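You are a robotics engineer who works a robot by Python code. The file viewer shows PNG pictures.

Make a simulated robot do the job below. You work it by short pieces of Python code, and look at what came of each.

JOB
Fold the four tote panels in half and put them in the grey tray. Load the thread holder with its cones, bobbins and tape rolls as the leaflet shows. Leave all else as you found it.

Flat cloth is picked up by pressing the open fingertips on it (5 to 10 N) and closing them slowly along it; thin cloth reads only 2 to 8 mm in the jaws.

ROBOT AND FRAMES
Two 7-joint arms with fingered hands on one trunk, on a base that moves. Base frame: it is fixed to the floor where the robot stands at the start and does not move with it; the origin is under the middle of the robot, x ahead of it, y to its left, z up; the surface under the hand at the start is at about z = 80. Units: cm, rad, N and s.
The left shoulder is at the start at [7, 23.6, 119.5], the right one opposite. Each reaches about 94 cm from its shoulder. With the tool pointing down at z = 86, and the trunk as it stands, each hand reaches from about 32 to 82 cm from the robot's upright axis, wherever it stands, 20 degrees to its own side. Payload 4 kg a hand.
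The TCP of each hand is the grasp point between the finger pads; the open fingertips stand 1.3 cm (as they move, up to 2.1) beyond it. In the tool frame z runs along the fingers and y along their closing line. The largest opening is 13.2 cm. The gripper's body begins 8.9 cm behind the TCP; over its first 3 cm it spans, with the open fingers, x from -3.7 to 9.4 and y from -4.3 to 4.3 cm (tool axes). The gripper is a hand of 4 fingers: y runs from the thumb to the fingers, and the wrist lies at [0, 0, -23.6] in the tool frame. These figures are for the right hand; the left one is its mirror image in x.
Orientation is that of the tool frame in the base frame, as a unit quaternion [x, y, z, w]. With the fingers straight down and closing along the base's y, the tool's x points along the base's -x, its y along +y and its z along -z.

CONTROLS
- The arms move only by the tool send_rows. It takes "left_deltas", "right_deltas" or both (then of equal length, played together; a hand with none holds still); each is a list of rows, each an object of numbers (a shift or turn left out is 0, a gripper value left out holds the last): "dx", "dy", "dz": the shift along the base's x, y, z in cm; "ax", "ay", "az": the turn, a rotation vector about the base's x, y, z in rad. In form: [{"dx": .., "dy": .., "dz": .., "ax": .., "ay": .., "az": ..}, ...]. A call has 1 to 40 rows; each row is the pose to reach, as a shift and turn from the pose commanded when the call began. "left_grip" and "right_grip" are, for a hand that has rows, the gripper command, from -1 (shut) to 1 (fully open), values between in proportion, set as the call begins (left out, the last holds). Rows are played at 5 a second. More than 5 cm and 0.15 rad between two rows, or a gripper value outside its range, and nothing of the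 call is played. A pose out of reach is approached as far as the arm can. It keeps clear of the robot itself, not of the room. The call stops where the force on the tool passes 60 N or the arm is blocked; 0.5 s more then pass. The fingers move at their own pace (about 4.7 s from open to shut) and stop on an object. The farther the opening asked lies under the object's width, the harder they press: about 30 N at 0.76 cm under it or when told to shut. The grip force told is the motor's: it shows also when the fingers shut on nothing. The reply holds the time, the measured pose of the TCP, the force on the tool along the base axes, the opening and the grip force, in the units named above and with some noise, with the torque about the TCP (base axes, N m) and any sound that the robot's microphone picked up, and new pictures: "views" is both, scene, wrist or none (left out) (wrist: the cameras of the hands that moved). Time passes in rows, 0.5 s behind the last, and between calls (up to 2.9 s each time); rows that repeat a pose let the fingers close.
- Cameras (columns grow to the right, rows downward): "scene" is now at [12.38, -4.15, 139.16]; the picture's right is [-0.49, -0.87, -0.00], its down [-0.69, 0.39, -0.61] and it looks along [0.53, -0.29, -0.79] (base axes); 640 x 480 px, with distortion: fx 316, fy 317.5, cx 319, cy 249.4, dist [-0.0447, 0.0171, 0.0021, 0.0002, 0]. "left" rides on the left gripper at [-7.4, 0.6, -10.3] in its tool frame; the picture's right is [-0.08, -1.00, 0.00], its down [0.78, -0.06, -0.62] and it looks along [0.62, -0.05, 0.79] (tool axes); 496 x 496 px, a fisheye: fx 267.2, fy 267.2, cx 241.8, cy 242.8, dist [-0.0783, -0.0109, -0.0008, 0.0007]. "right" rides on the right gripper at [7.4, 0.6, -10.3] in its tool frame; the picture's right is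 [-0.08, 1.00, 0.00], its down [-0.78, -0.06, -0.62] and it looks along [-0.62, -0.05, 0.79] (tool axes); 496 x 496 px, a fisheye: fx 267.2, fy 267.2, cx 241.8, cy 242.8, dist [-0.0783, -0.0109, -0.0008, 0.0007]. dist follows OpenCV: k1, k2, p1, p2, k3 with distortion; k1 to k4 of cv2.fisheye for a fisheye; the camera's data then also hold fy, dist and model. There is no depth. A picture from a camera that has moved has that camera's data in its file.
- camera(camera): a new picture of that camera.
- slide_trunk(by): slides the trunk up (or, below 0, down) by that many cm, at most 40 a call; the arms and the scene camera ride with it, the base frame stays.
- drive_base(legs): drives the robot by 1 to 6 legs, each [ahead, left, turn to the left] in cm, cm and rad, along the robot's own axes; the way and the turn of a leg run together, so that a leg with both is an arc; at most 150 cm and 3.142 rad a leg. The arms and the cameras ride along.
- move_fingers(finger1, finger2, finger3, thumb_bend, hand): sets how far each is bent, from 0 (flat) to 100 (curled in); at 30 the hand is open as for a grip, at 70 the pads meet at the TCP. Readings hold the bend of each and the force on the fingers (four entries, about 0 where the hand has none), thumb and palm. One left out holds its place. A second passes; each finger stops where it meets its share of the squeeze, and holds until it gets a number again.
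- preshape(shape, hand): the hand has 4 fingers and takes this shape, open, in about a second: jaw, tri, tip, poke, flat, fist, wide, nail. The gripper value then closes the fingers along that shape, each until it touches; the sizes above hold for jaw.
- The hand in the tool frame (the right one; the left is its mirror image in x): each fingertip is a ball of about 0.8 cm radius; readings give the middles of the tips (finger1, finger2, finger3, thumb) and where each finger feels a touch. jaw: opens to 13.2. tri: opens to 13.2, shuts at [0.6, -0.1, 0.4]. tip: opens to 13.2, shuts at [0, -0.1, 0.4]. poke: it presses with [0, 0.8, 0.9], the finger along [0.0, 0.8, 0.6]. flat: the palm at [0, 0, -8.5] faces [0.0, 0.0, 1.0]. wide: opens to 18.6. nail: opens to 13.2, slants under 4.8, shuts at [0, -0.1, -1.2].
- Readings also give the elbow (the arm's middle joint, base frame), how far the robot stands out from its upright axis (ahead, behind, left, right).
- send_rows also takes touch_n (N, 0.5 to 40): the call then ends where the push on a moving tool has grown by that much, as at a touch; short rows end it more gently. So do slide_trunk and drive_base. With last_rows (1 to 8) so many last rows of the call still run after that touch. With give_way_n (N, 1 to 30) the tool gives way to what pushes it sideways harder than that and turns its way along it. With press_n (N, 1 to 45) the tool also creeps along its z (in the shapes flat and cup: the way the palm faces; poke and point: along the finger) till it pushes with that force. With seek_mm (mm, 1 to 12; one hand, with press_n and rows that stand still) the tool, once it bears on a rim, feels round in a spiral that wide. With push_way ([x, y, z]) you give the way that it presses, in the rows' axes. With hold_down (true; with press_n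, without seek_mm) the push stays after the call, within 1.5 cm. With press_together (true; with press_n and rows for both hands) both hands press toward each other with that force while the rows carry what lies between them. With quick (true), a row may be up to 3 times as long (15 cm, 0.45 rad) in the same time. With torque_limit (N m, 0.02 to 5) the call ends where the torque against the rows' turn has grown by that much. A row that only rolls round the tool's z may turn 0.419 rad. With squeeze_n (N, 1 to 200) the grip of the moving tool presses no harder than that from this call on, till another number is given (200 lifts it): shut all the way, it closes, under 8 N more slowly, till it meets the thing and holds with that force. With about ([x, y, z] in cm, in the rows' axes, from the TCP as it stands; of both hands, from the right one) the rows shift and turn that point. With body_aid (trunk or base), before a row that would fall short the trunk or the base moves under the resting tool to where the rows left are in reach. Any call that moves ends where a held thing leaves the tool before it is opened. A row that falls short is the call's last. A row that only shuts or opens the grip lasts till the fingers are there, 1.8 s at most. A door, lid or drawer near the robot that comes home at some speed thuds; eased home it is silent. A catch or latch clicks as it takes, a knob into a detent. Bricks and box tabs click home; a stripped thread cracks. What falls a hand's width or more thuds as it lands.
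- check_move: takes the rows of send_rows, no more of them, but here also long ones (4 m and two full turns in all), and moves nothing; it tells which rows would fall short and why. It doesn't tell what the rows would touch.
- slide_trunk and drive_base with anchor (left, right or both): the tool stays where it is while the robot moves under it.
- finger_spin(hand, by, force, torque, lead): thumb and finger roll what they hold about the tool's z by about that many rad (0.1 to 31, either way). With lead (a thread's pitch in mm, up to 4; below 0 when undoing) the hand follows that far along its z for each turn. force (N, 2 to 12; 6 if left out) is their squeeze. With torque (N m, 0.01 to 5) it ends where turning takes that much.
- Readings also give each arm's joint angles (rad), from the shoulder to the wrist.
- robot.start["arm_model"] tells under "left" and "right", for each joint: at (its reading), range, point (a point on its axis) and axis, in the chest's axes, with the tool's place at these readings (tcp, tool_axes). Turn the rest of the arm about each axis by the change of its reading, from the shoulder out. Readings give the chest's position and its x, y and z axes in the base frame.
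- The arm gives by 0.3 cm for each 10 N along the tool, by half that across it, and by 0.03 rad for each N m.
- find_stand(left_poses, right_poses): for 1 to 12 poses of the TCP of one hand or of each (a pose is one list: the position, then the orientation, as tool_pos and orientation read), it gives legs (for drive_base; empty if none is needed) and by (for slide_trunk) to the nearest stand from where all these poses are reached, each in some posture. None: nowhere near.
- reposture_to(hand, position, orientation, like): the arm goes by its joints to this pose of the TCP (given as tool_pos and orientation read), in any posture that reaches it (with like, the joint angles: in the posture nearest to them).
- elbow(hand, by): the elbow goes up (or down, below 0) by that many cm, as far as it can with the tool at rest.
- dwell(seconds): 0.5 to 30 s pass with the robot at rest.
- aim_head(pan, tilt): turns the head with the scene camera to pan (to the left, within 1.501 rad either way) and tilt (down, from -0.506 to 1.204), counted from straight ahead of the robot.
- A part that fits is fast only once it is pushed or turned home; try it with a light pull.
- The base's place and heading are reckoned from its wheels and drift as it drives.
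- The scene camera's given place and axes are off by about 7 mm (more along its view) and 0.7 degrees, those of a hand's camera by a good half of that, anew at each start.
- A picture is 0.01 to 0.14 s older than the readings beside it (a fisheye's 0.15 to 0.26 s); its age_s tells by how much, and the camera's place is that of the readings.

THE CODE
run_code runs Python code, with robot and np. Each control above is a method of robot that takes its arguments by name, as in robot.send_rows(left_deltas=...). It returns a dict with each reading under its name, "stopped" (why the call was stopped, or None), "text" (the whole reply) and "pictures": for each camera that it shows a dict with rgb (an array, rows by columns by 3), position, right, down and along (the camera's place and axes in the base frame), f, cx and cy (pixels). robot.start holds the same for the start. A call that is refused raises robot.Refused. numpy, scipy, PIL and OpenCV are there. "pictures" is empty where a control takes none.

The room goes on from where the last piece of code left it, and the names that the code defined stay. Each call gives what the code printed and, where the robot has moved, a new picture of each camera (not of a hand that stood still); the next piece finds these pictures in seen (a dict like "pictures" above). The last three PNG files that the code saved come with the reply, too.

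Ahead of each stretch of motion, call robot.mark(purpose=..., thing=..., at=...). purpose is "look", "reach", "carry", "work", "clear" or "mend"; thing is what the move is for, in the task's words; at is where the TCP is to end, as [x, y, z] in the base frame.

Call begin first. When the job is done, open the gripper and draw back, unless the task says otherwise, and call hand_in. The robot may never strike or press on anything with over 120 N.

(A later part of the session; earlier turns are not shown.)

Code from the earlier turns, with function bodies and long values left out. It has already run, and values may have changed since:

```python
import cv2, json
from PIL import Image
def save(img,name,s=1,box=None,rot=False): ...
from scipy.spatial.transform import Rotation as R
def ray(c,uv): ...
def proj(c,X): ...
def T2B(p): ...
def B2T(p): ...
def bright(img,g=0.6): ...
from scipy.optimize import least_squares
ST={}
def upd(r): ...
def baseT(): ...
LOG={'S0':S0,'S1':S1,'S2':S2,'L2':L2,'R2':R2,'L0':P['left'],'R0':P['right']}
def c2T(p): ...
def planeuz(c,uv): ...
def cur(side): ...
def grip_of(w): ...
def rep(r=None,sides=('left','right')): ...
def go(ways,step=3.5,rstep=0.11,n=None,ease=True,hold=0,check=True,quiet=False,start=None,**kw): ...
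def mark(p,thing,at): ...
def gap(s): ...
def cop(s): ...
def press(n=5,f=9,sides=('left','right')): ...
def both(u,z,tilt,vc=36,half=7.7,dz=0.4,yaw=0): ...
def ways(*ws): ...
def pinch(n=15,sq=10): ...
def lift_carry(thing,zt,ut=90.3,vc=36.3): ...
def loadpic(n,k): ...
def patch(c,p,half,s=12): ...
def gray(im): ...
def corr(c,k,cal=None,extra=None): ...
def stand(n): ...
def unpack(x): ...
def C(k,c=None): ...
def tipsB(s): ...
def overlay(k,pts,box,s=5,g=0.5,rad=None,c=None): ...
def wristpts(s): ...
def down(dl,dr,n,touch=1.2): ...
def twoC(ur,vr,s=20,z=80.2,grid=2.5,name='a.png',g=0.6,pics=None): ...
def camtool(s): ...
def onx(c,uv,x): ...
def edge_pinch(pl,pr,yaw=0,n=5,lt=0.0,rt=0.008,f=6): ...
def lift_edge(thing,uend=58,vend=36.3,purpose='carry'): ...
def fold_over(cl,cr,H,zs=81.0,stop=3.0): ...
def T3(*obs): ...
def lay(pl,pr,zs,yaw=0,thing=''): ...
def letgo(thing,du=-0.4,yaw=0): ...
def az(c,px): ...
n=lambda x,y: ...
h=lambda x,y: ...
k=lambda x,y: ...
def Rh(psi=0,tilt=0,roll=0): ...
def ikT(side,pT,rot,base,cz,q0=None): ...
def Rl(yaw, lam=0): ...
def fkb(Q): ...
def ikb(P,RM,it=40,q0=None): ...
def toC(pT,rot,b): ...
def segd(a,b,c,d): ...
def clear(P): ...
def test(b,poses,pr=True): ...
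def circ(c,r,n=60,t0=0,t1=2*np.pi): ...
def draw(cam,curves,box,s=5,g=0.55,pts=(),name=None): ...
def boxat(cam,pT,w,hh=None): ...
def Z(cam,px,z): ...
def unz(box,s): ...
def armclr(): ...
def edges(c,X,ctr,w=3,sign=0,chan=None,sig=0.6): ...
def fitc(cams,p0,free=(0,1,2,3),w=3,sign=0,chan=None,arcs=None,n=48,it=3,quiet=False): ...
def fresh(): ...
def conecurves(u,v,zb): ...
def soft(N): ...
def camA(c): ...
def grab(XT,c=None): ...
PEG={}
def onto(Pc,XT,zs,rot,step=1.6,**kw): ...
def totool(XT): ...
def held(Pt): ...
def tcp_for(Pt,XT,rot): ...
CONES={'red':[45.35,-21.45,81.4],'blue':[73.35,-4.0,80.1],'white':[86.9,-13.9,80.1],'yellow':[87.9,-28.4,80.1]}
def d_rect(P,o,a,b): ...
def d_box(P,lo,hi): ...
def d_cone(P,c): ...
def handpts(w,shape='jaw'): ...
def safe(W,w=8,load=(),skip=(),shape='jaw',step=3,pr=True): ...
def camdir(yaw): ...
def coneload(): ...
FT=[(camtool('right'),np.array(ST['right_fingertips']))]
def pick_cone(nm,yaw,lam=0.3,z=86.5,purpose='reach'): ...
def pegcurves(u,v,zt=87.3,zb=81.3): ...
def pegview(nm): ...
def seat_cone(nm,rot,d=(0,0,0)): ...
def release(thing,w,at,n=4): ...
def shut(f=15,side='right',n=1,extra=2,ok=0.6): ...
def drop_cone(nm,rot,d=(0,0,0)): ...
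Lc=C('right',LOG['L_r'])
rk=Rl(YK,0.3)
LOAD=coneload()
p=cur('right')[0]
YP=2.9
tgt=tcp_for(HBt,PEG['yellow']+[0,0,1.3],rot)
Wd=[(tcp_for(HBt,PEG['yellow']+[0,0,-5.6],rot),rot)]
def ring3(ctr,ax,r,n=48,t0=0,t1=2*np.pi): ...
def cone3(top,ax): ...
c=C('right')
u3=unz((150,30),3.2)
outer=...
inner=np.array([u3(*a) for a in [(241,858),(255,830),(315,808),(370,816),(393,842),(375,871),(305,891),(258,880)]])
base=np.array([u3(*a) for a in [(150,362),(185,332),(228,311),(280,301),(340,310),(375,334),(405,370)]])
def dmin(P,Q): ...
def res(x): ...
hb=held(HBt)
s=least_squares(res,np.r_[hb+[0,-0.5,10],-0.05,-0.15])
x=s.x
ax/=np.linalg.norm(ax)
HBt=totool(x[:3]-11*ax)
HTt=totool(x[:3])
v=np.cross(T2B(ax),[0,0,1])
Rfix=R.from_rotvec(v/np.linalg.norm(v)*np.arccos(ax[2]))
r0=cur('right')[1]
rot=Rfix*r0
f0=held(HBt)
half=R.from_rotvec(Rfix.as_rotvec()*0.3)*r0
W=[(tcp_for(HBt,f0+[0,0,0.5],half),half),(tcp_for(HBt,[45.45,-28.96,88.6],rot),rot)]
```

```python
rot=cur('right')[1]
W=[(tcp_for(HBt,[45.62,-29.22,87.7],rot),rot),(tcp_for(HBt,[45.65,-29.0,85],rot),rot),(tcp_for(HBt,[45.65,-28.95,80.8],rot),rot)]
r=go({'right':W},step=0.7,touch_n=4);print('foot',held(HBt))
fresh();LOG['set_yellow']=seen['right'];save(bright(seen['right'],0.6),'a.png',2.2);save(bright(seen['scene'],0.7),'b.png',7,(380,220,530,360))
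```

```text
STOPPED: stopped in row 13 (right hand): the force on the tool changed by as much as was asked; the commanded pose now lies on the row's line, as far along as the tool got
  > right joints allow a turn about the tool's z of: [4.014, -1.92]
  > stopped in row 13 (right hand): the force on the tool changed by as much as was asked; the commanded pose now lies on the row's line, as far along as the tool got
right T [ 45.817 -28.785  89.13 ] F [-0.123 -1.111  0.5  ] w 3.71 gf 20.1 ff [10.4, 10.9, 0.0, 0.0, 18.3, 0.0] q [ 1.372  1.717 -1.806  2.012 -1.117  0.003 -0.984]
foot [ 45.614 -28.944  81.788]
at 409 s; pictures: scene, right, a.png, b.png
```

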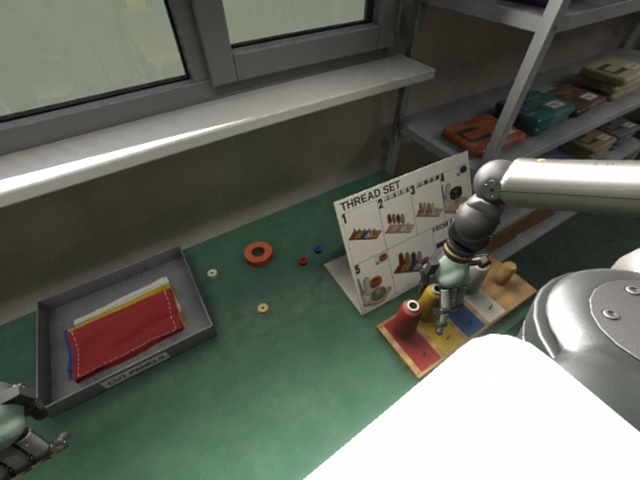

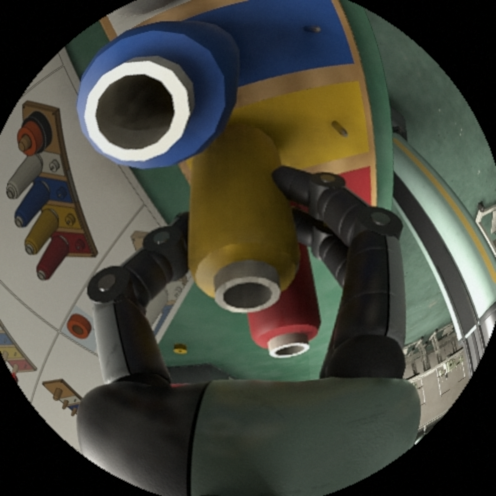

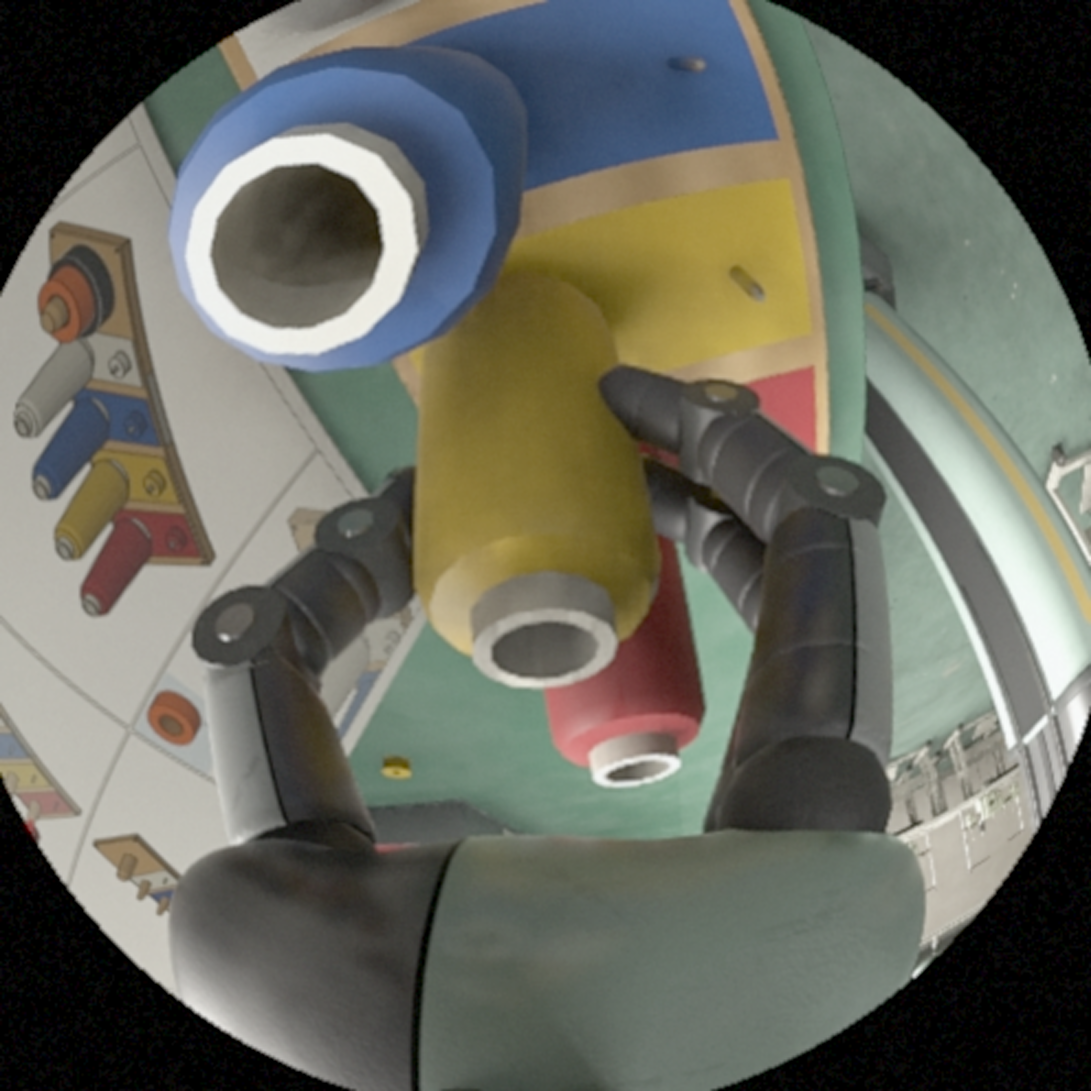

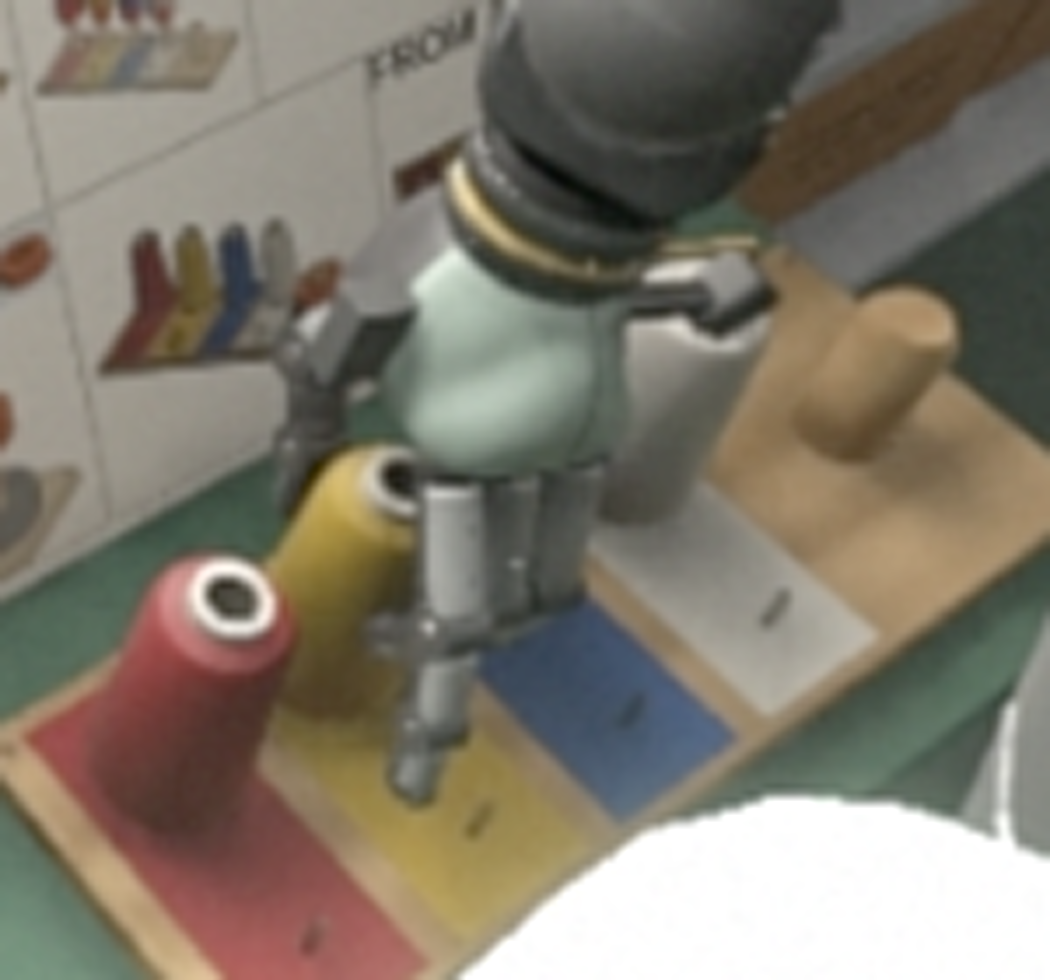

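```python
CONES['yellow']=[45.62,-28.95,81.5]
Mc=C('right',LOG['M_r']);Jc=C('right',LOG['J_r']);GW=C('right',LOG['got_white']);GB=C('right',LOG['got_blue']) ;GY=C('right',LOG['got_yellow'])
BOB={}
for nm,cams,px in [('red',[Lc,GW,Mc,Jc],(265,39.5)),('blue',[Lc,GW,Mc,GY,Jc],(186,60))]:
    X=Z(cams[0],px,81.1);print(nm,X)
    p_=fitc(cams,[X[0],X[1],81.1,0.3],sign=1,w=2.5);BOB[nm]=p_[:3]
    for c_ in cams: fitc([c_],[p_[0],p_[1],81.1,0.3],sign=1,w=2,free=(0,1,3))
print('white',Z(Lc,(447,162),81.1),Z(C('scene'),(212,272.5),81.1),'yellow',Z(Jc,(341,111),81.1),Z(C('scene'),(262.5,307),81.1))
BOB['yellow']=np.array([69.36,4.85,81.1]);BOB['white']=np.array([87.0,12.7,81.1])
b=tuple(baseT())+(ST['chest position'][2],);print(b)
PIN={'red':np.array([38.0,-21.42,83.3]),'yellow':np.array([38.13,-29.0,83.3]),'blue':np.array([38.26,-36.6,83.3]),'white':np.array([38.4,-44.2,83.3])}
for bb in [b,(b[0],b[1],b[2],138),(b[0]-5,b[1]+2,b[2],134)]:
  print(bb)
  for l in(0,0.1,0.2,0.3):
    o=[]
    for nm in PIN: o.append(np.round(test(bb,[(nm,PIN[nm]+[0,0,2.5],Rl(y,l)) for y in(1.8,2.1,2.4)],False),2))
    o2=[np.round(test(bb,[(nm,BOB[nm],Rl(y,l)) for y in(1.2,1.8)],False),2) for nm in PIN]
    print(l,'pins',*o,'| bobs',*o2)
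```

```text
red [ 77.675 -12.002  81.1  ]
fit [ 77.737 -11.908  80.929   0.318] med res px 0.47
fit [ 77.699 -12.002  81.1     0.316] med res px 0.06
fit [ 77.733 -11.929  81.1     0.32 ] med res px 0.06
fit [ 77.565 -12.079  81.1     0.294] med res px 0.07
fit [ 77.695 -11.748  81.1     0.287] med res px 0.08
blue [ 79.439 -17.987  81.1  ]
fit [ 79.475 -17.962  80.879   0.318] med res px 0.36
fit [ 79.428 -17.984  81.1     0.315] med res px 0.06
fit [ 79.454 -17.881  81.1     0.32 ] med res px 0.02
fit [ 79.295 -18.071  81.1     0.301] med res px 0.02
fit [ 79.435 -18.12   81.1     0.309] med res px 0.05
fit [ 79.421 -17.721  81.1     0.277] med res px 0.02
white [86.934 12.399 81.1  ] [86.743 12.022 81.1  ] yellow [69.401  4.694 81.1  ] [69.14   4.346 81.1  ]
(np.float64(11.675299366166387), np.float64(16.471984844286215), np.float64(0.07599999999999996), 132.08)
(np.float64(11.675299366166387), np.float64(16.471984844286215), np.float64(0.07599999999999996), 132.08)
0 pins [0.17 0.17 0.17] [0.32 0.32 0.32] [0.45 0.44 0.44] [0.44 0.43 0.43] | bobs [0.4  0.42] [0.39 0.41] [0.41 0.43] [-0.65 -0.7 ]
0.1 pins [0.13 0.15 0.17] [0.29 0.31 0.33] [0.48 0.51 0.51] [0.53 0.51 0.49] | bobs [0.43 0.5 ] [0.39 0.44] [0.45 0.51] [-0.48 -0.42]
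0.2 pins [0.11 0.14 0.18] [0.27 0.31 0.35] [0.46 0.5  0.5 ] [0.5  0.5  0.51] | bobs [0.48 0.58] [0.39 0.49] [0.51 0.61] [-0.37 -0.13]
0.3 pins [0.1  0.15 0.2 ] [0.26 0.32 0.38] [0.46 0.48 0.49] [0.47 0.48 0.49] | bobs [0.53 0.68] [0.38 0.56] [0.58 0.67] [-0.14  0.33]
(np.float64(11.675299366166387), np.float64(16.471984844286215), np.float64(0.07599999999999996), 138)
0 pins [0.31 0.31 0.31] [0.44 0.44 0.44] [0.48 0.47 0.47] [0.46 0.46 0.45] | bobs [0.45 0.48] [0.41 0.45] [0.13 0.13] [-0.85 -0.9 ]
0.1 pins [0.28 0.29 0.3 ] [0.41 0.43 0.45] [0.46 0.46 0.45] [0.44 0.44 0.44] | bobs [0.5  0.57] [0.43 0.5 ] [0.52 0.55] [-0.75 -0.64]
0.2 pins [0.26 0.28 0.31] [0.39 0.43 0.46] [0.44 0.43 0.44] [0.41 0.41 0.42] | bobs [0.57 0.66] [0.44 0.58] [0.6  0.65] [-0.54 -0.39]
0.3 pins [0.25 0.29 0.34] [0.39 0.44 0.45] [0.42 0.41 0.42] [0.38 0.38 0.4 ] | bobs [0.64 0.68] [0.45 0.68] [0.68 0.67] [-0.22 -0.16]
(np.float64(6.675299366166387), np.float64(18.471984844286215), np.float64(0.07599999999999996), 134)
0 pins [0.35 0.35 0.35] [0.49 0.48 0.48] [0.49 0.49 0.48] [0.49 0.49 0.49] | bobs [-0.05 -0.05] [0.39 0.41] [-0.35 -0.33] [-1.08 -1.11]
0.1 pins [0.3  0.32 0.34] [0.45 0.48 0.5 ] [0.51 0.5  0.49] [0.49 0.49 0.48] | bobs [0.42 0.44] [0.4  0.46] [-0.04 -0.02] [-0.91 -0.89]
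0.2 pins [0.27 0.3  0.34] [0.43 0.47 0.49] [0.48 0.48 0.48] [0.47 0.47 0.47] | bobs [0.51 0.61] [0.41 0.53] [0.4  0.42] [-0.77 -0.63]
0.3 pins [0.25 0.3  0.35] [0.41 0.47 0.47] [0.45 0.46 0.46] [0.44 0.44 0.45] | bobs [0.58 0.68] [0.43 0.62] [0.62 0.66] [-0.6 -0.4]
at 409 s; pictures: none, as the robot has not moved
```

```python
print(len(FT))
def ballpts(c,X,rad=0.8,n=40,t0=0,t1=2*np.pi):
    d=X-c['position'];D_=np.linalg.norm(d);d/=D_;a=c['right']-d*(c['right']@d);a/=np.linalg.norm(a);b=np.cross(d,a);t=np.linspace(t0,t1,n)[:,None]
    return X+rad*(np.cos(t)*a+np.sin(t)*b)
ims=[]
for i in(0,2,3,5):
    c,tp=FT[i];box=(110,150,380,290);s=3.6
    im=cv2.resize(np.ascontiguousarray(bright(c['rgb'],0.5)[box[1]:box[3],box[0]:box[2]]),None,fx=s,fy=s,interpolation=cv2.INTER_CUBIC)
    for X in tp:
        for p_ in (proj(c,ballpts(c,X.astype(float)))-box[:2]+0.5)*s-0.5: cv2.circle(im,tuple(int(a) for a in np.round(p_)),1,(255,255,0),-1)
    ims.append(im);print(c['position'],tp.tolist())
Image.fromarray(np.vstack(ims[:2])).save('a.png');Image.fromarray(np.vstack(ims[2:])).save('b.png')
```

```text
6
[  7.311   0.635 -10.484] [[2.34, 1.29, 0.52], [0.03, 2.07, 0.48], [-2.35, 0.37, 0.54], [0.01, -1.93, 0.32]]
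[  7.464   0.638 -10.487] [[2.3, 4.75, 0.63], [0.03, 4.74, 0.57], [-2.31, 10.13, -1.17], [-0.01, -5.03, 0.39]]
[  7.451   0.667 -10.483] [[2.25, 4.04, 0.48], [-0.01, 3.93, 0.57], [-2.29, 10.03, -1.02], [0.03, -4.19, 0.33]]
[  7.512   0.629 -10.493] [[2.3, 4.15, 0.49], [0.07, 3.85, 0.47], [-2.34, 10.3, -1.3], [-0.02, -4.13, 0.27]]
at 409 s; pictures: a.png, b.png
```

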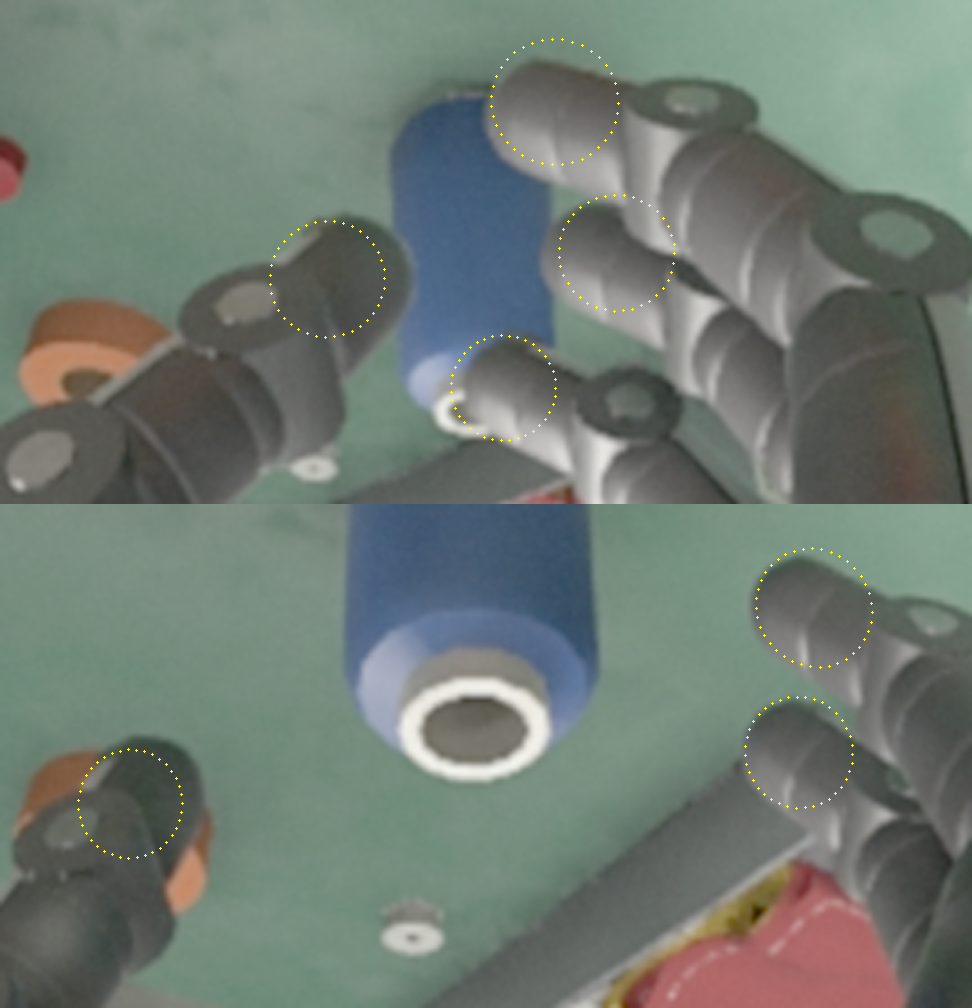

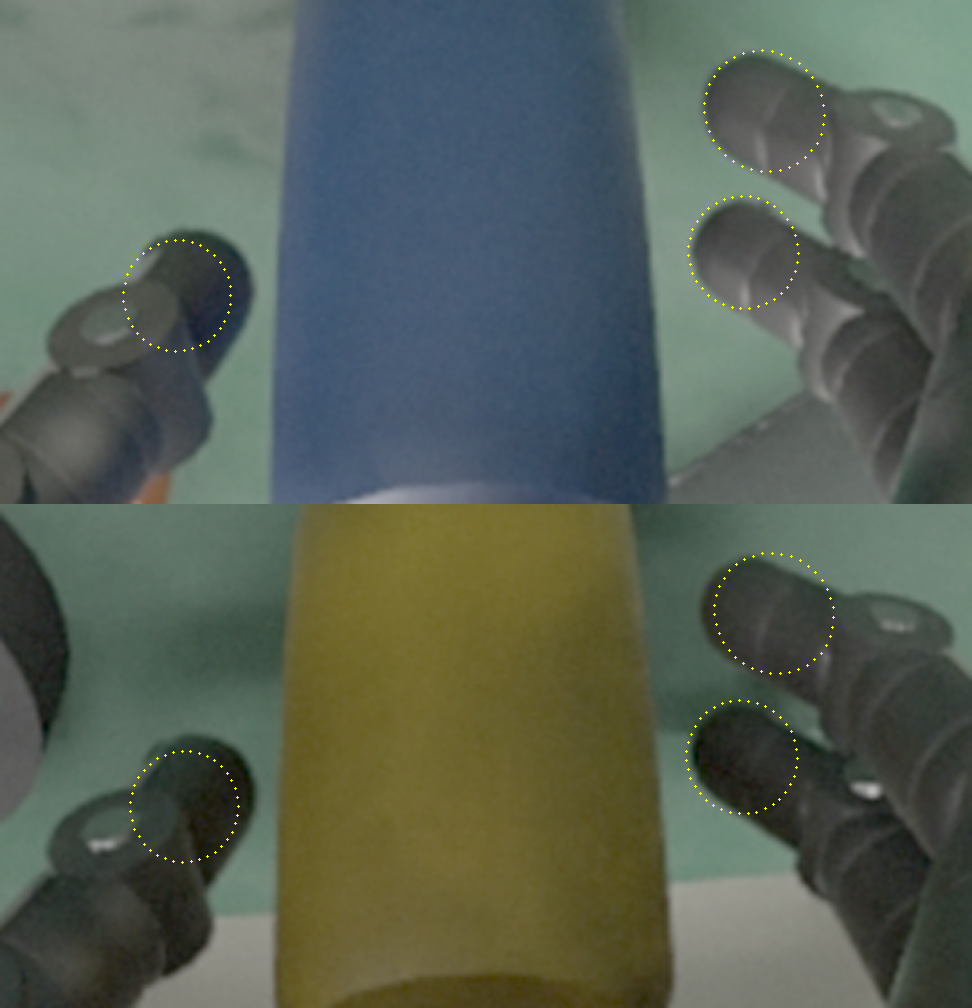

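```python
p,r0=cur('right');YB=2.25;rb=Rl(YB,0);B_=BOB['yellow']
hov=np.r_[(B_+1.5*camdir(YB))[:2],86.5]
W=[(p+[0,0,4],r0),(p+[0.5,2,7.6],Rl(2.85,0.22)),([50,-17,97],Rl(2.7,0.25)),([60,-3,93],Rl(2.4,0.12)),(hov,rb)]
if safe(W,w=13,shape='tip')>1 and safe(W,w=8,shape='tip')>1:
    mark('clear','yellow cone',p+[0.5,2,7.6])
    r=upd(robot.preshape(shape='tip',hand='right'));rep(r,['right']);print(ST['right_fingertips'])
    mark('reach','yellow bobbin',[69.36,4.85,81.5])
    r=go({'right':W},step=3.2,ease=2,hold=1,right_grip=grip_of(4.2));print(armclr(),ST['right_fingertips'])
    fresh();LOG['yb1']=seen['right'];FT.append((camtool('right'),np.array(ST['right_fingertips'])))
    def bobcurves(X,r_=1.3,h_=1.1): X=np.array(X);return [circ(X,r_,40),circ(X,0.31,16),circ(X-[0,0,h_],r_,40)]
    draw('right',bobcurves(B_),boxat('right',B_,120),8,name='a.png');save(bright(seen['scene'],0.7),'b.png',7,(380,220,530,360))
```

```text
rows 20 margin 0.19 {'leaflet': (1.3, 10, 12), 'tray': (5.9, 19, 0), 'table': (5.2, 19, 4), 'red': (4.2, 0, 1), 'blue': (5.6, 0, 17), 'white': (7.1, 0, 17), 'yellow': (4.1, 0, 4)}
rows 20 margin 0.19 {'leaflet': (3.6, 10, 12), 'tray': (5.9, 19, 0), 'table': (5.2, 19, 4), 'red': (3.1, 5, 4), 'blue': (5.0, 0, 11), 'white': (7.1, 0, 17), 'yellow': (1.5, 0, 4)}
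right T [ 45.788 -28.796  89.11 ] F [-0.296 -0.642  0.4  ] w 13.17 gf 0.1 ff [0.0, 0.0, 0.1, 0.1, 0.0, 0.1] q [ 1.37   1.719 -1.806  2.012 -1.115  0.005 -0.986]
[[2.28, 9.62, -0.65], [0.01, 7.09, 0.56], [-2.25, 9.95, -1.0], [0.05, -7.17, 0.54]]
  > right joints allow a turn about the tool's z of: [2.618, -3.665]
right T [68.222  3.917 86.51 ] F [-0.237 -0.514  0.4  ] w 4.06 gf 0.2 ff [0.0, 0.0, 0.0, 0.0, 0.1, 0.0] q [ 1.433  0.52  -1.801  1.48  -1.262 -0.094  0.349]
([15.1, 17.7, 50.2], array([ 53., -18., 127.])) [[2.31, 10.23, -1.15], [-0.02, 2.79, 0.49], [-2.3, 9.8, -0.76], [0.01, -3.07, 0.39]]
at 415 s; pictures: scene, right, a.png, b.png
```

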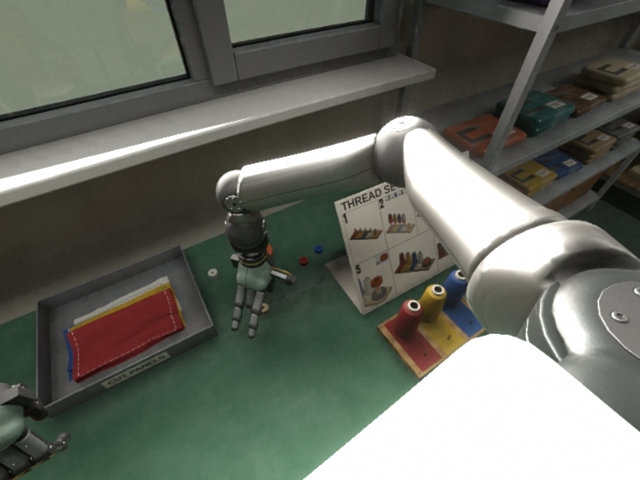

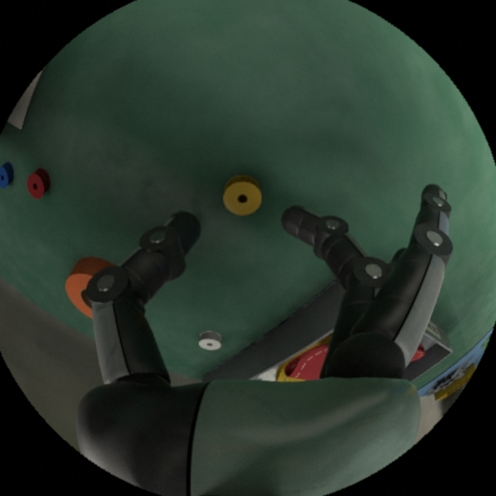

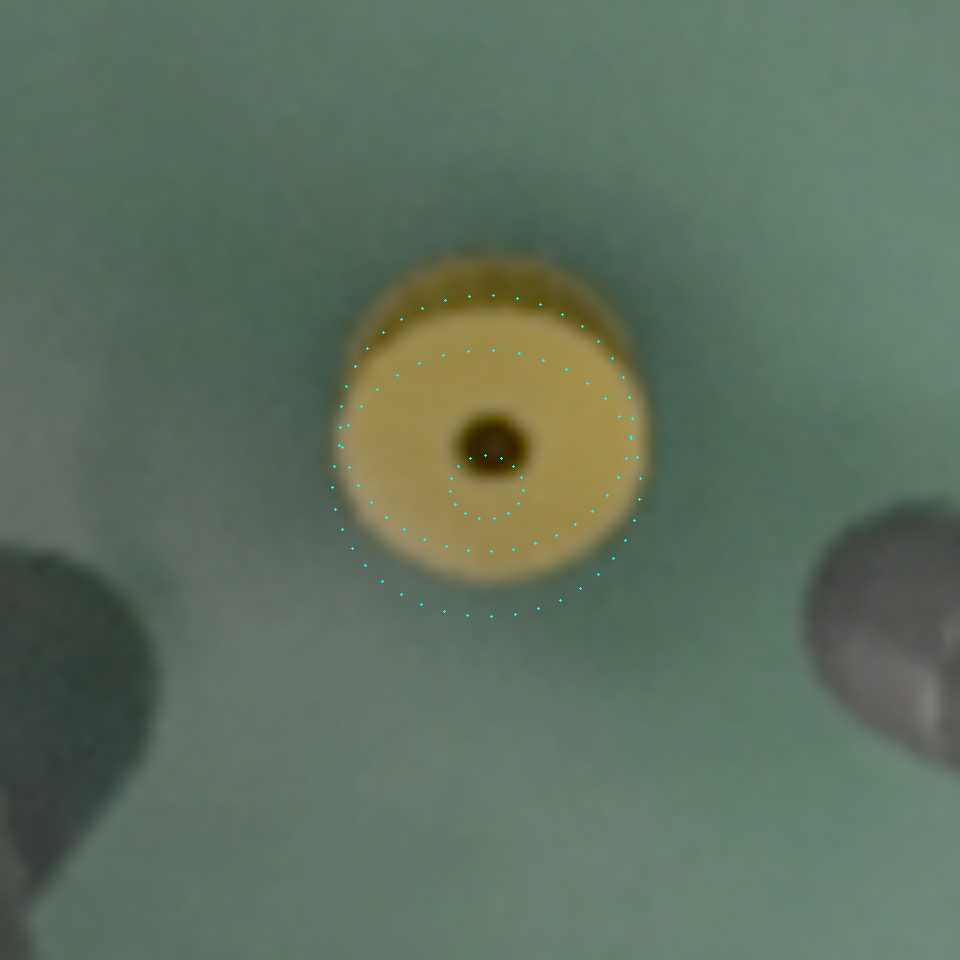

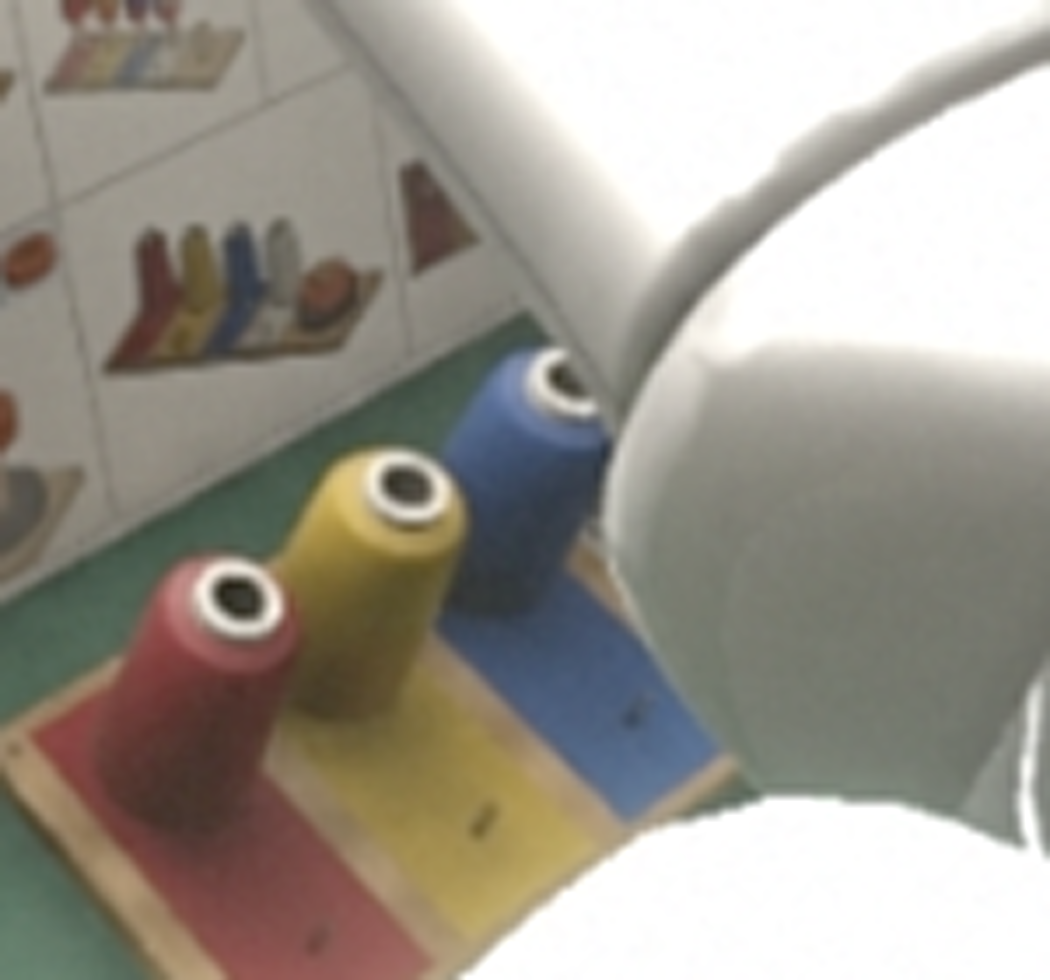

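```python
def fit_bob(cams,X0,free=(0,1,3),w=6):
    X0=np.array(X0,float)
    p_=fitc(cams,np.r_[X0[:3],0.31],sign=1,w=min(w,3),free=[i for i in free if i!=2 or len(cams)>1],quiet=True)
    return p_
Y1=C('right',LOG['yb1']);X=Z(Y1,unz(boxat('right',B_,120)[:2],8)(492,446),81.1)
ph=fitc([Y1],np.r_[X,0.3],sign=1,w=2,free=(0,1,3));po=fitc([Y1],np.r_[X,1.3],sign=-1,w=2,free=(0,1,3))
ydir=lambda yaw:np.array([np.cos(yaw),np.sin(yaw),0])
t=np.r_[(po[:3]+0.1*camdir(YB))[:2],82.6]
r=go({'right':[(t,rb)]},step=1.6,ease=2,hold=1)
fresh();LOG['yb2']=seen['right'];Y2=C('right')
X2=Z(Y2,proj(Y2,T2B(po[:3])),81.1)
for z in(80.6,81.1):
    Xa=Z(Y1,proj(Y1,T2B(po[:3])),z);fitc([Y1],np.r_[Xa,1.3],sign=-1,w=2,free=(0,1,3));fitc([Y2],np.r_[Xa,1.3],sign=-1,w=5,free=(0,1,3))
draw('right',bobcurves(po[:3]),boxat('right',B_,160),6,name='a.png')
```

```text
fit [69.012  4.669 81.1    0.307] med res px 0.09
fit [69.016  4.667 81.1    1.284] med res px 0.09
  > right joints allow a turn about the tool's z of: [2.793, -3.665]
right T [68.962  4.658 82.63 ] F [-0.296 -0.642  0.5  ] w 4.06 gf 0.1 ff [0.0, 0.0, 0.0, 0.0, 0.1, 0.0] q [ 1.368  0.463 -1.822  1.363 -1.201 -0.108  0.302]
fit [69.237  4.824 80.6    1.325] med res px 0.09
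fit [69.239  4.881 80.6    1.325] med res px 0.12
fit [69.016  4.667 81.1    1.284] med res px 0.09
fit [68.977  4.703 81.1    1.271] med res px 0.12
at 417 s; pictures: scene, right, a.png
```

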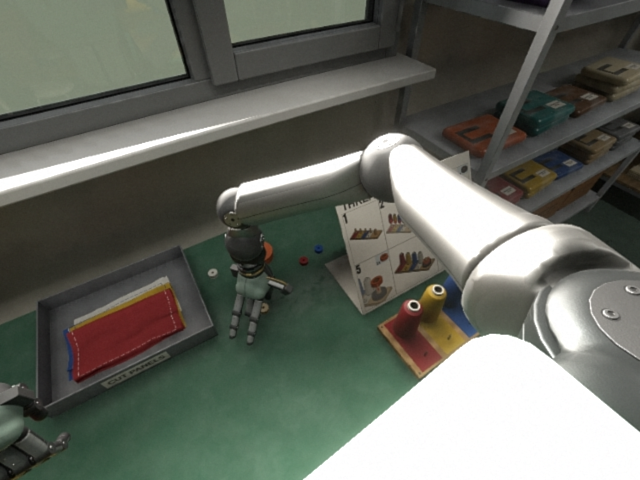

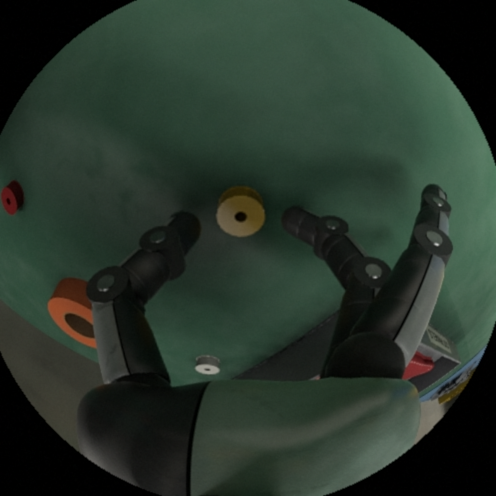

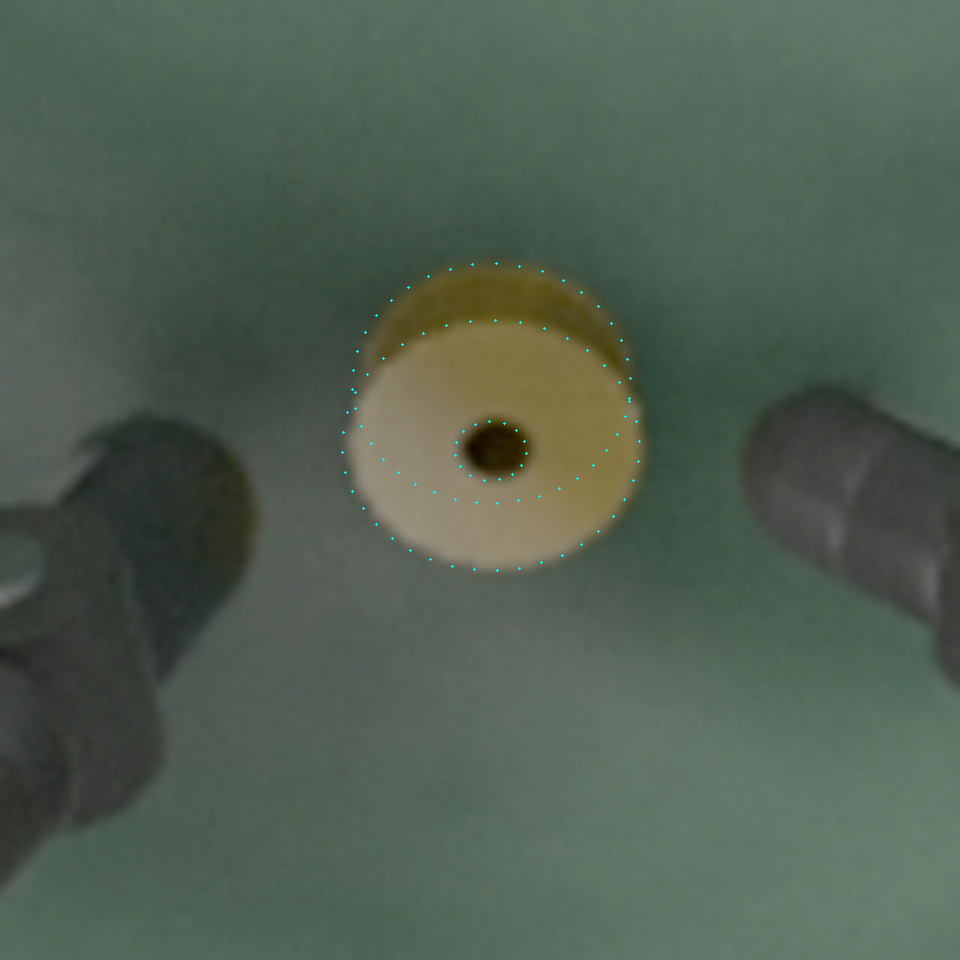

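```python
r=go({'right':[([69.05,4.78,80.7],rb)]},n=6,ease=False,touch_n=1.5)
fresh();LOG['yb3']=seen['right'];Y3=C('right');print(B2T(tipsB('right')),r.get('right_touch'))
ct=camtool('right')
def in_tool(px,z):
    ct=camtool('right');d=ray(ct,px);return ct['position']+d*(z-ct['position'][2])/d[2]
X=Z(Y3,proj(Y3,T2B([69.1,4.8,80.85])),80.85);po=fitc([Y3],np.r_[X,1.3],sign=-1,w=4,free=(0,1,3));px=proj(Y3,T2B(po[:3]));print(px,in_tool(px,0.23))
fitc([Y1,Y2,Y3],po,sign=-1,w=2)
draw('right',bobcurves(po[:3]),(165,150,325,310),6,name='a.png')
```

```text
STOPPED: stopped in row 5 (right hand): the force on the tool changed by as much as was asked; the commanded pose now lies on the row's line, as far along as the tool got
  > right joints allow a turn about the tool's z of: [2.793, -3.665]
  > stopped in row 5 (right hand): the force on the tool changed by as much as was asked; the commanded pose now lies on the row's line, as far along as the tool got
right T [68.95   4.633 81.71 ] F [-0.296 -0.642  0.6  ] w 4.15 gf 0.0 ff [0.1, 0.1, 0.0, 0.0, 0.1, 0.0] q [ 1.354  0.454 -1.827  1.346 -1.187 -0.119  0.297]
[[60.744 11.169 82.629]
 [67.136  6.842 80.96 ]
 [64.341 14.069 82.647]
 [70.864  2.231 81.131]] None
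fit [69.126  4.734 80.85   1.302] med res px 0.10
[238.584 226.091] [ 0.092 -0.     0.23 ]
fit [69.132  4.76  80.831  1.306] med res px 0.20
at 418 s; pictures: scene, right, a.png
```

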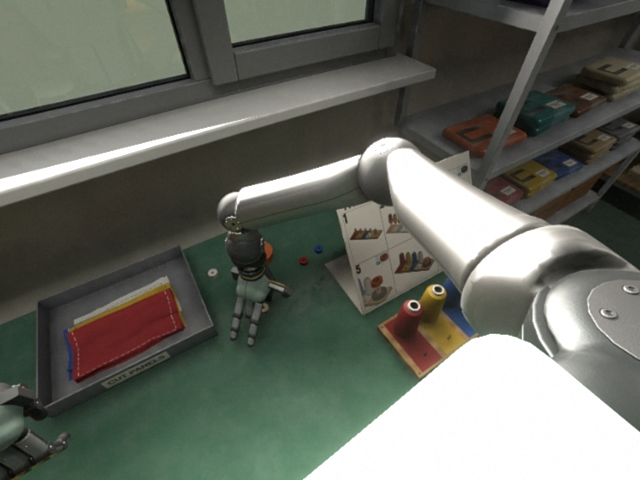

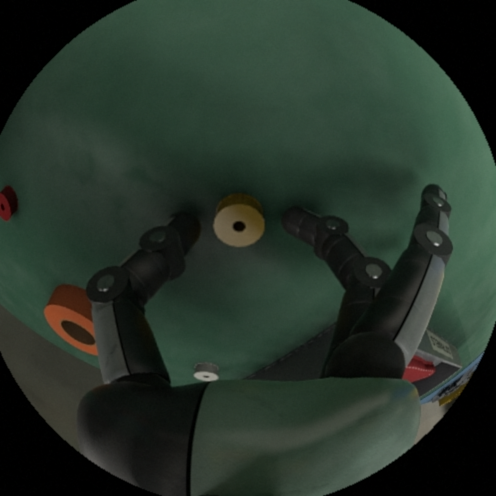

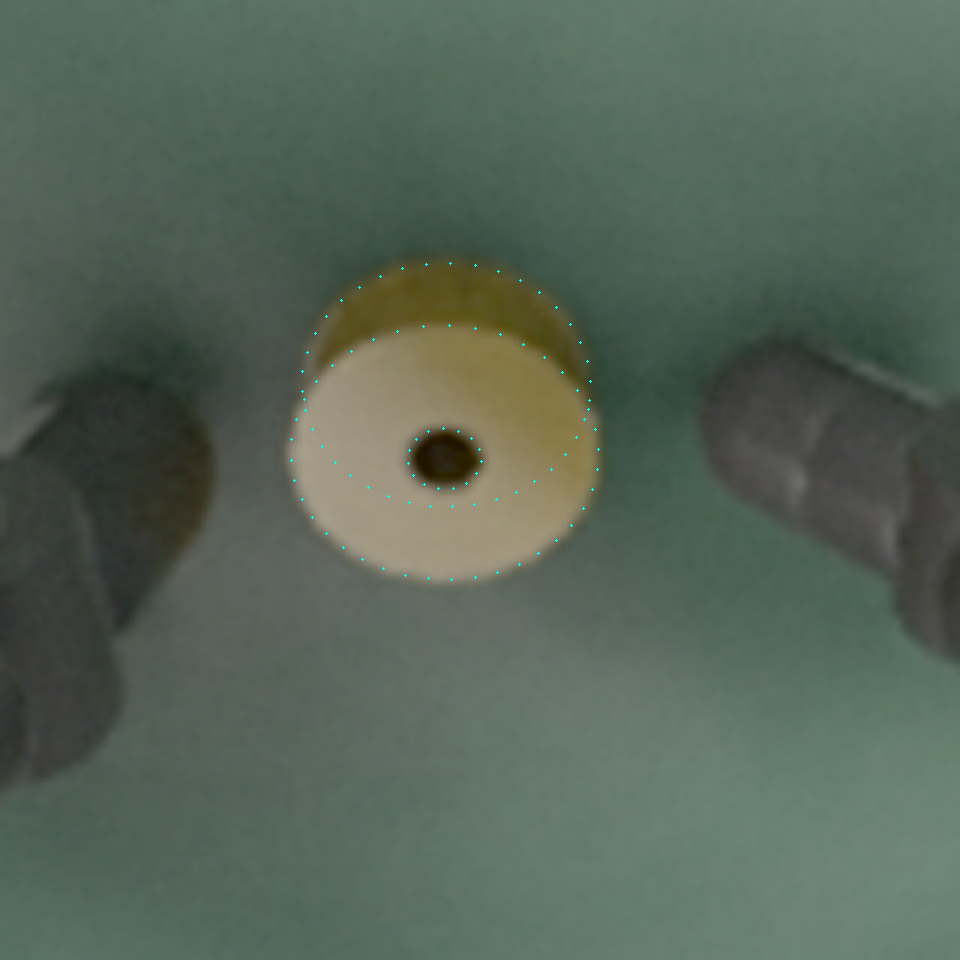

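```python
r=upd(robot.send_rows(right_deltas=[{}]*3,press_n=3));rep(r,['right'])
r=upd(robot.send_rows(right_deltas=[{}]*7,press_n=3,right_grip=-1,squeeze_n=8));rep(r,['right']);print(ST['right_fingertips'],r.get('right_touch'))
fresh();LOG['yb4']=seen['right']
draw('right',bobcurves(po[:3]),(165,150,325,310),6,name='a.png')
```

```text
> right joints allow a turn about the tool's z of: [2.793, -3.665]
right T [68.976  4.621 81.67 ] F [-0.859 -0.849  4.5  ] w 4.15 gf 0.0 ff [0.0, 0.8, 0.0, 0.0, 3.1, 0.1] q [ 1.353  0.452 -1.829  1.344 -1.185 -0.12   0.295]
  > right joints allow a turn about the tool's z of: [2.793, -3.665]
right T [68.972  4.63  81.66 ] F [ 0.825 -1.082  2.5  ] w 2.09 gf 7.3 ff [0.1, 6.8, 0.0, 0.1, 8.8, 0.1] q [ 1.353  0.454 -1.829  1.344 -1.185 -0.12   0.295]
[[2.26, 8.1, 0.16], [-0.05, 1.59, 0.51], [-2.28, 7.81, 0.33], [-0.02, -2.07, 0.27]] [None, [0.02, 1.03, 0.49], None, [-0.13, -1.61, 0.62]]
at 422 s; pictures: scene, right, a.png
```

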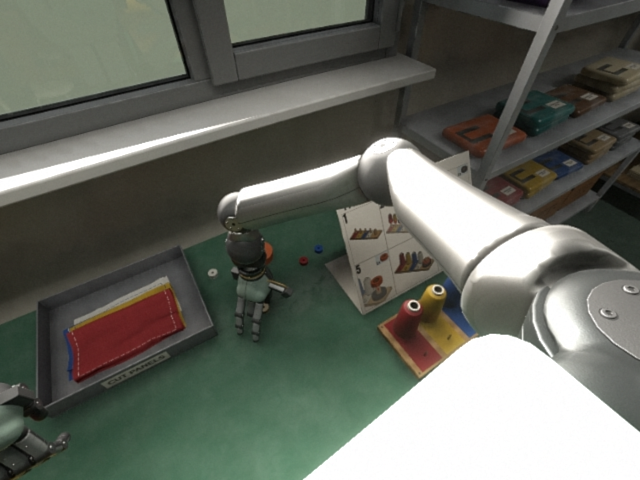

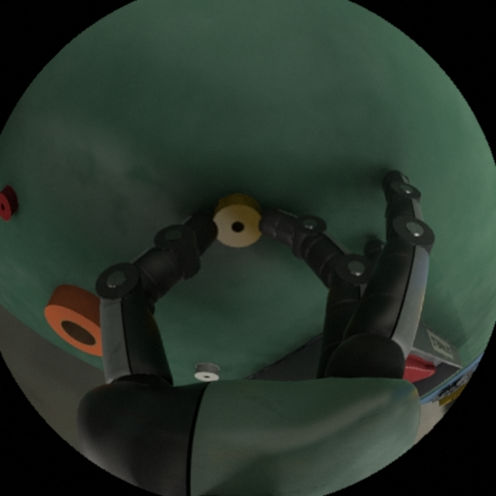

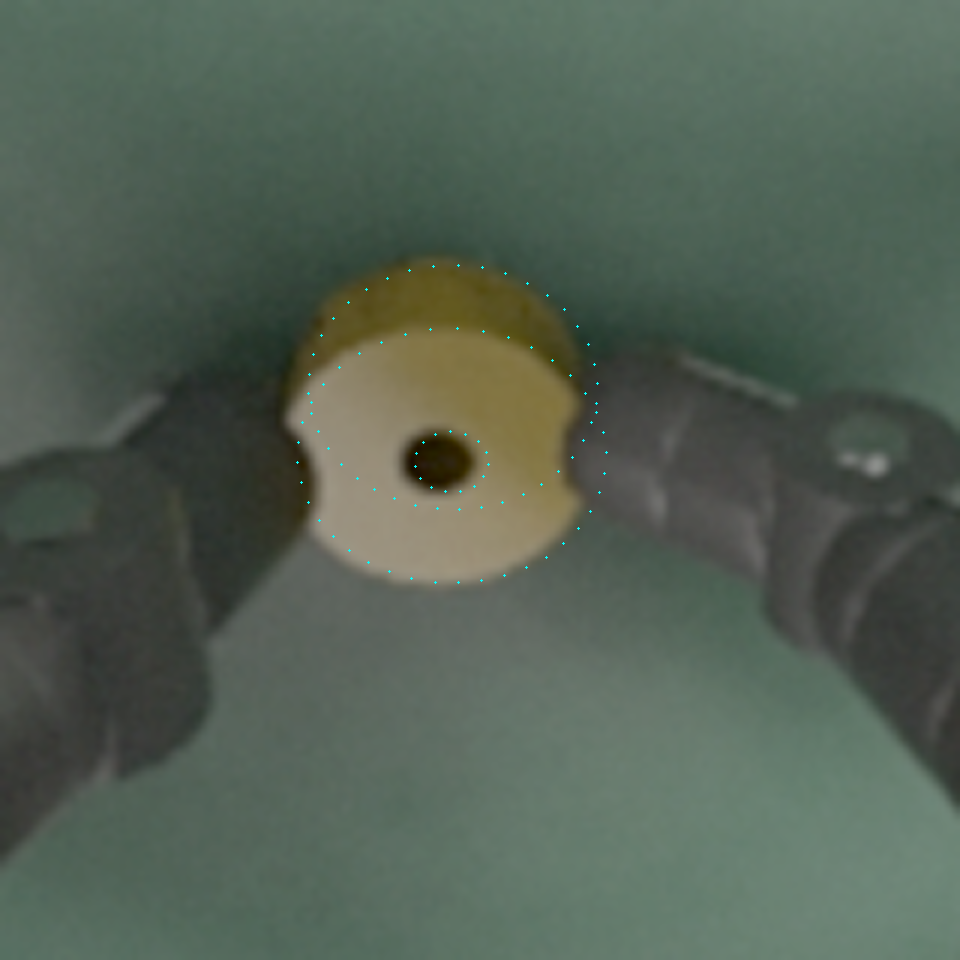

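```python
Y4=C('right');ph=fitc([Y4],np.r_[po[:2],80.83,0.31],sign=1,w=3,free=(0,1,3))
BT=totool(ph[:3]);BB=totool(ph[:3]-[0,0,1.1]);print(BT,BB)
p=cur('right')[0];tgt=tcp_for(BB,PIN['yellow']+[0,0,2.6],rb)
W=[(p+[-0.1,0,2],rb),([60,-1,87],rb),([44,-10,88],rb),([36.8,-21,88.3],rb),(tgt,rb)]
if safe(W,w=2.2,shape='tip')>1:
    mark('carry','yellow bobbin',tcp_for(BB,PIN['yellow']+[0,0,-1.7],rb))
    r=go({'right':W},step=2.8,ease=2,hold=1);print(armclr(),ST['right_fingertips'])
    fresh();LOG['yb5']=seen['right']
    def pincurves(X,zb=81.3): X=np.array(X);return [circ(X,0.12,10),circ(X-[0,0,0.35],0.23,12),circ([X[0],X[1],zb],0.23,12)]
    draw('right',bobcurves(held(BT))+pincurves(PIN['yellow']),(175,130,305,270),7.5,name='a.png');save(bright(seen['right'],0.6),'b.png',2.2)
```

```text
fit [69.208  4.642 80.83   0.315] med res px 0.08
[-0.194 -0.135  0.63 ] [-0.197 -0.129  1.73 ]
rows 22 margin 0.05 {'leaflet': (8.3, 9, 12), 'tray': (4.2, 0, 0), 'table': (2.1, 0, 4), 'red': (1.7, 14, 12), 'blue': (3.7, 21, 12), 'white': (9.9, 21, 12), 'yellow': (2.6, 20, 12)}
  > right joints allow a turn about the tool's z of: [3.316, -2.618]
right T [ 37.904 -29.004  87.74 ] F [-0.237 -0.514  0.7  ] w 2.09 gf 7.6 ff [0.0, 6.8, 0.0, 0.0, 6.9, 0.0] q [ 1.3    1.868 -1.883  2.251 -1.058 -0.286 -0.304]
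([20.6, 48.0, 46.9], array([ 16., -40., 133.])) [[2.33, 7.8, 0.39], [-0.05, 1.59, 0.51], [-2.28, 7.81, 0.33], [-0.02, -2.07, 0.27]]
at 428 s; pictures: scene, right, a.png, b.png
```

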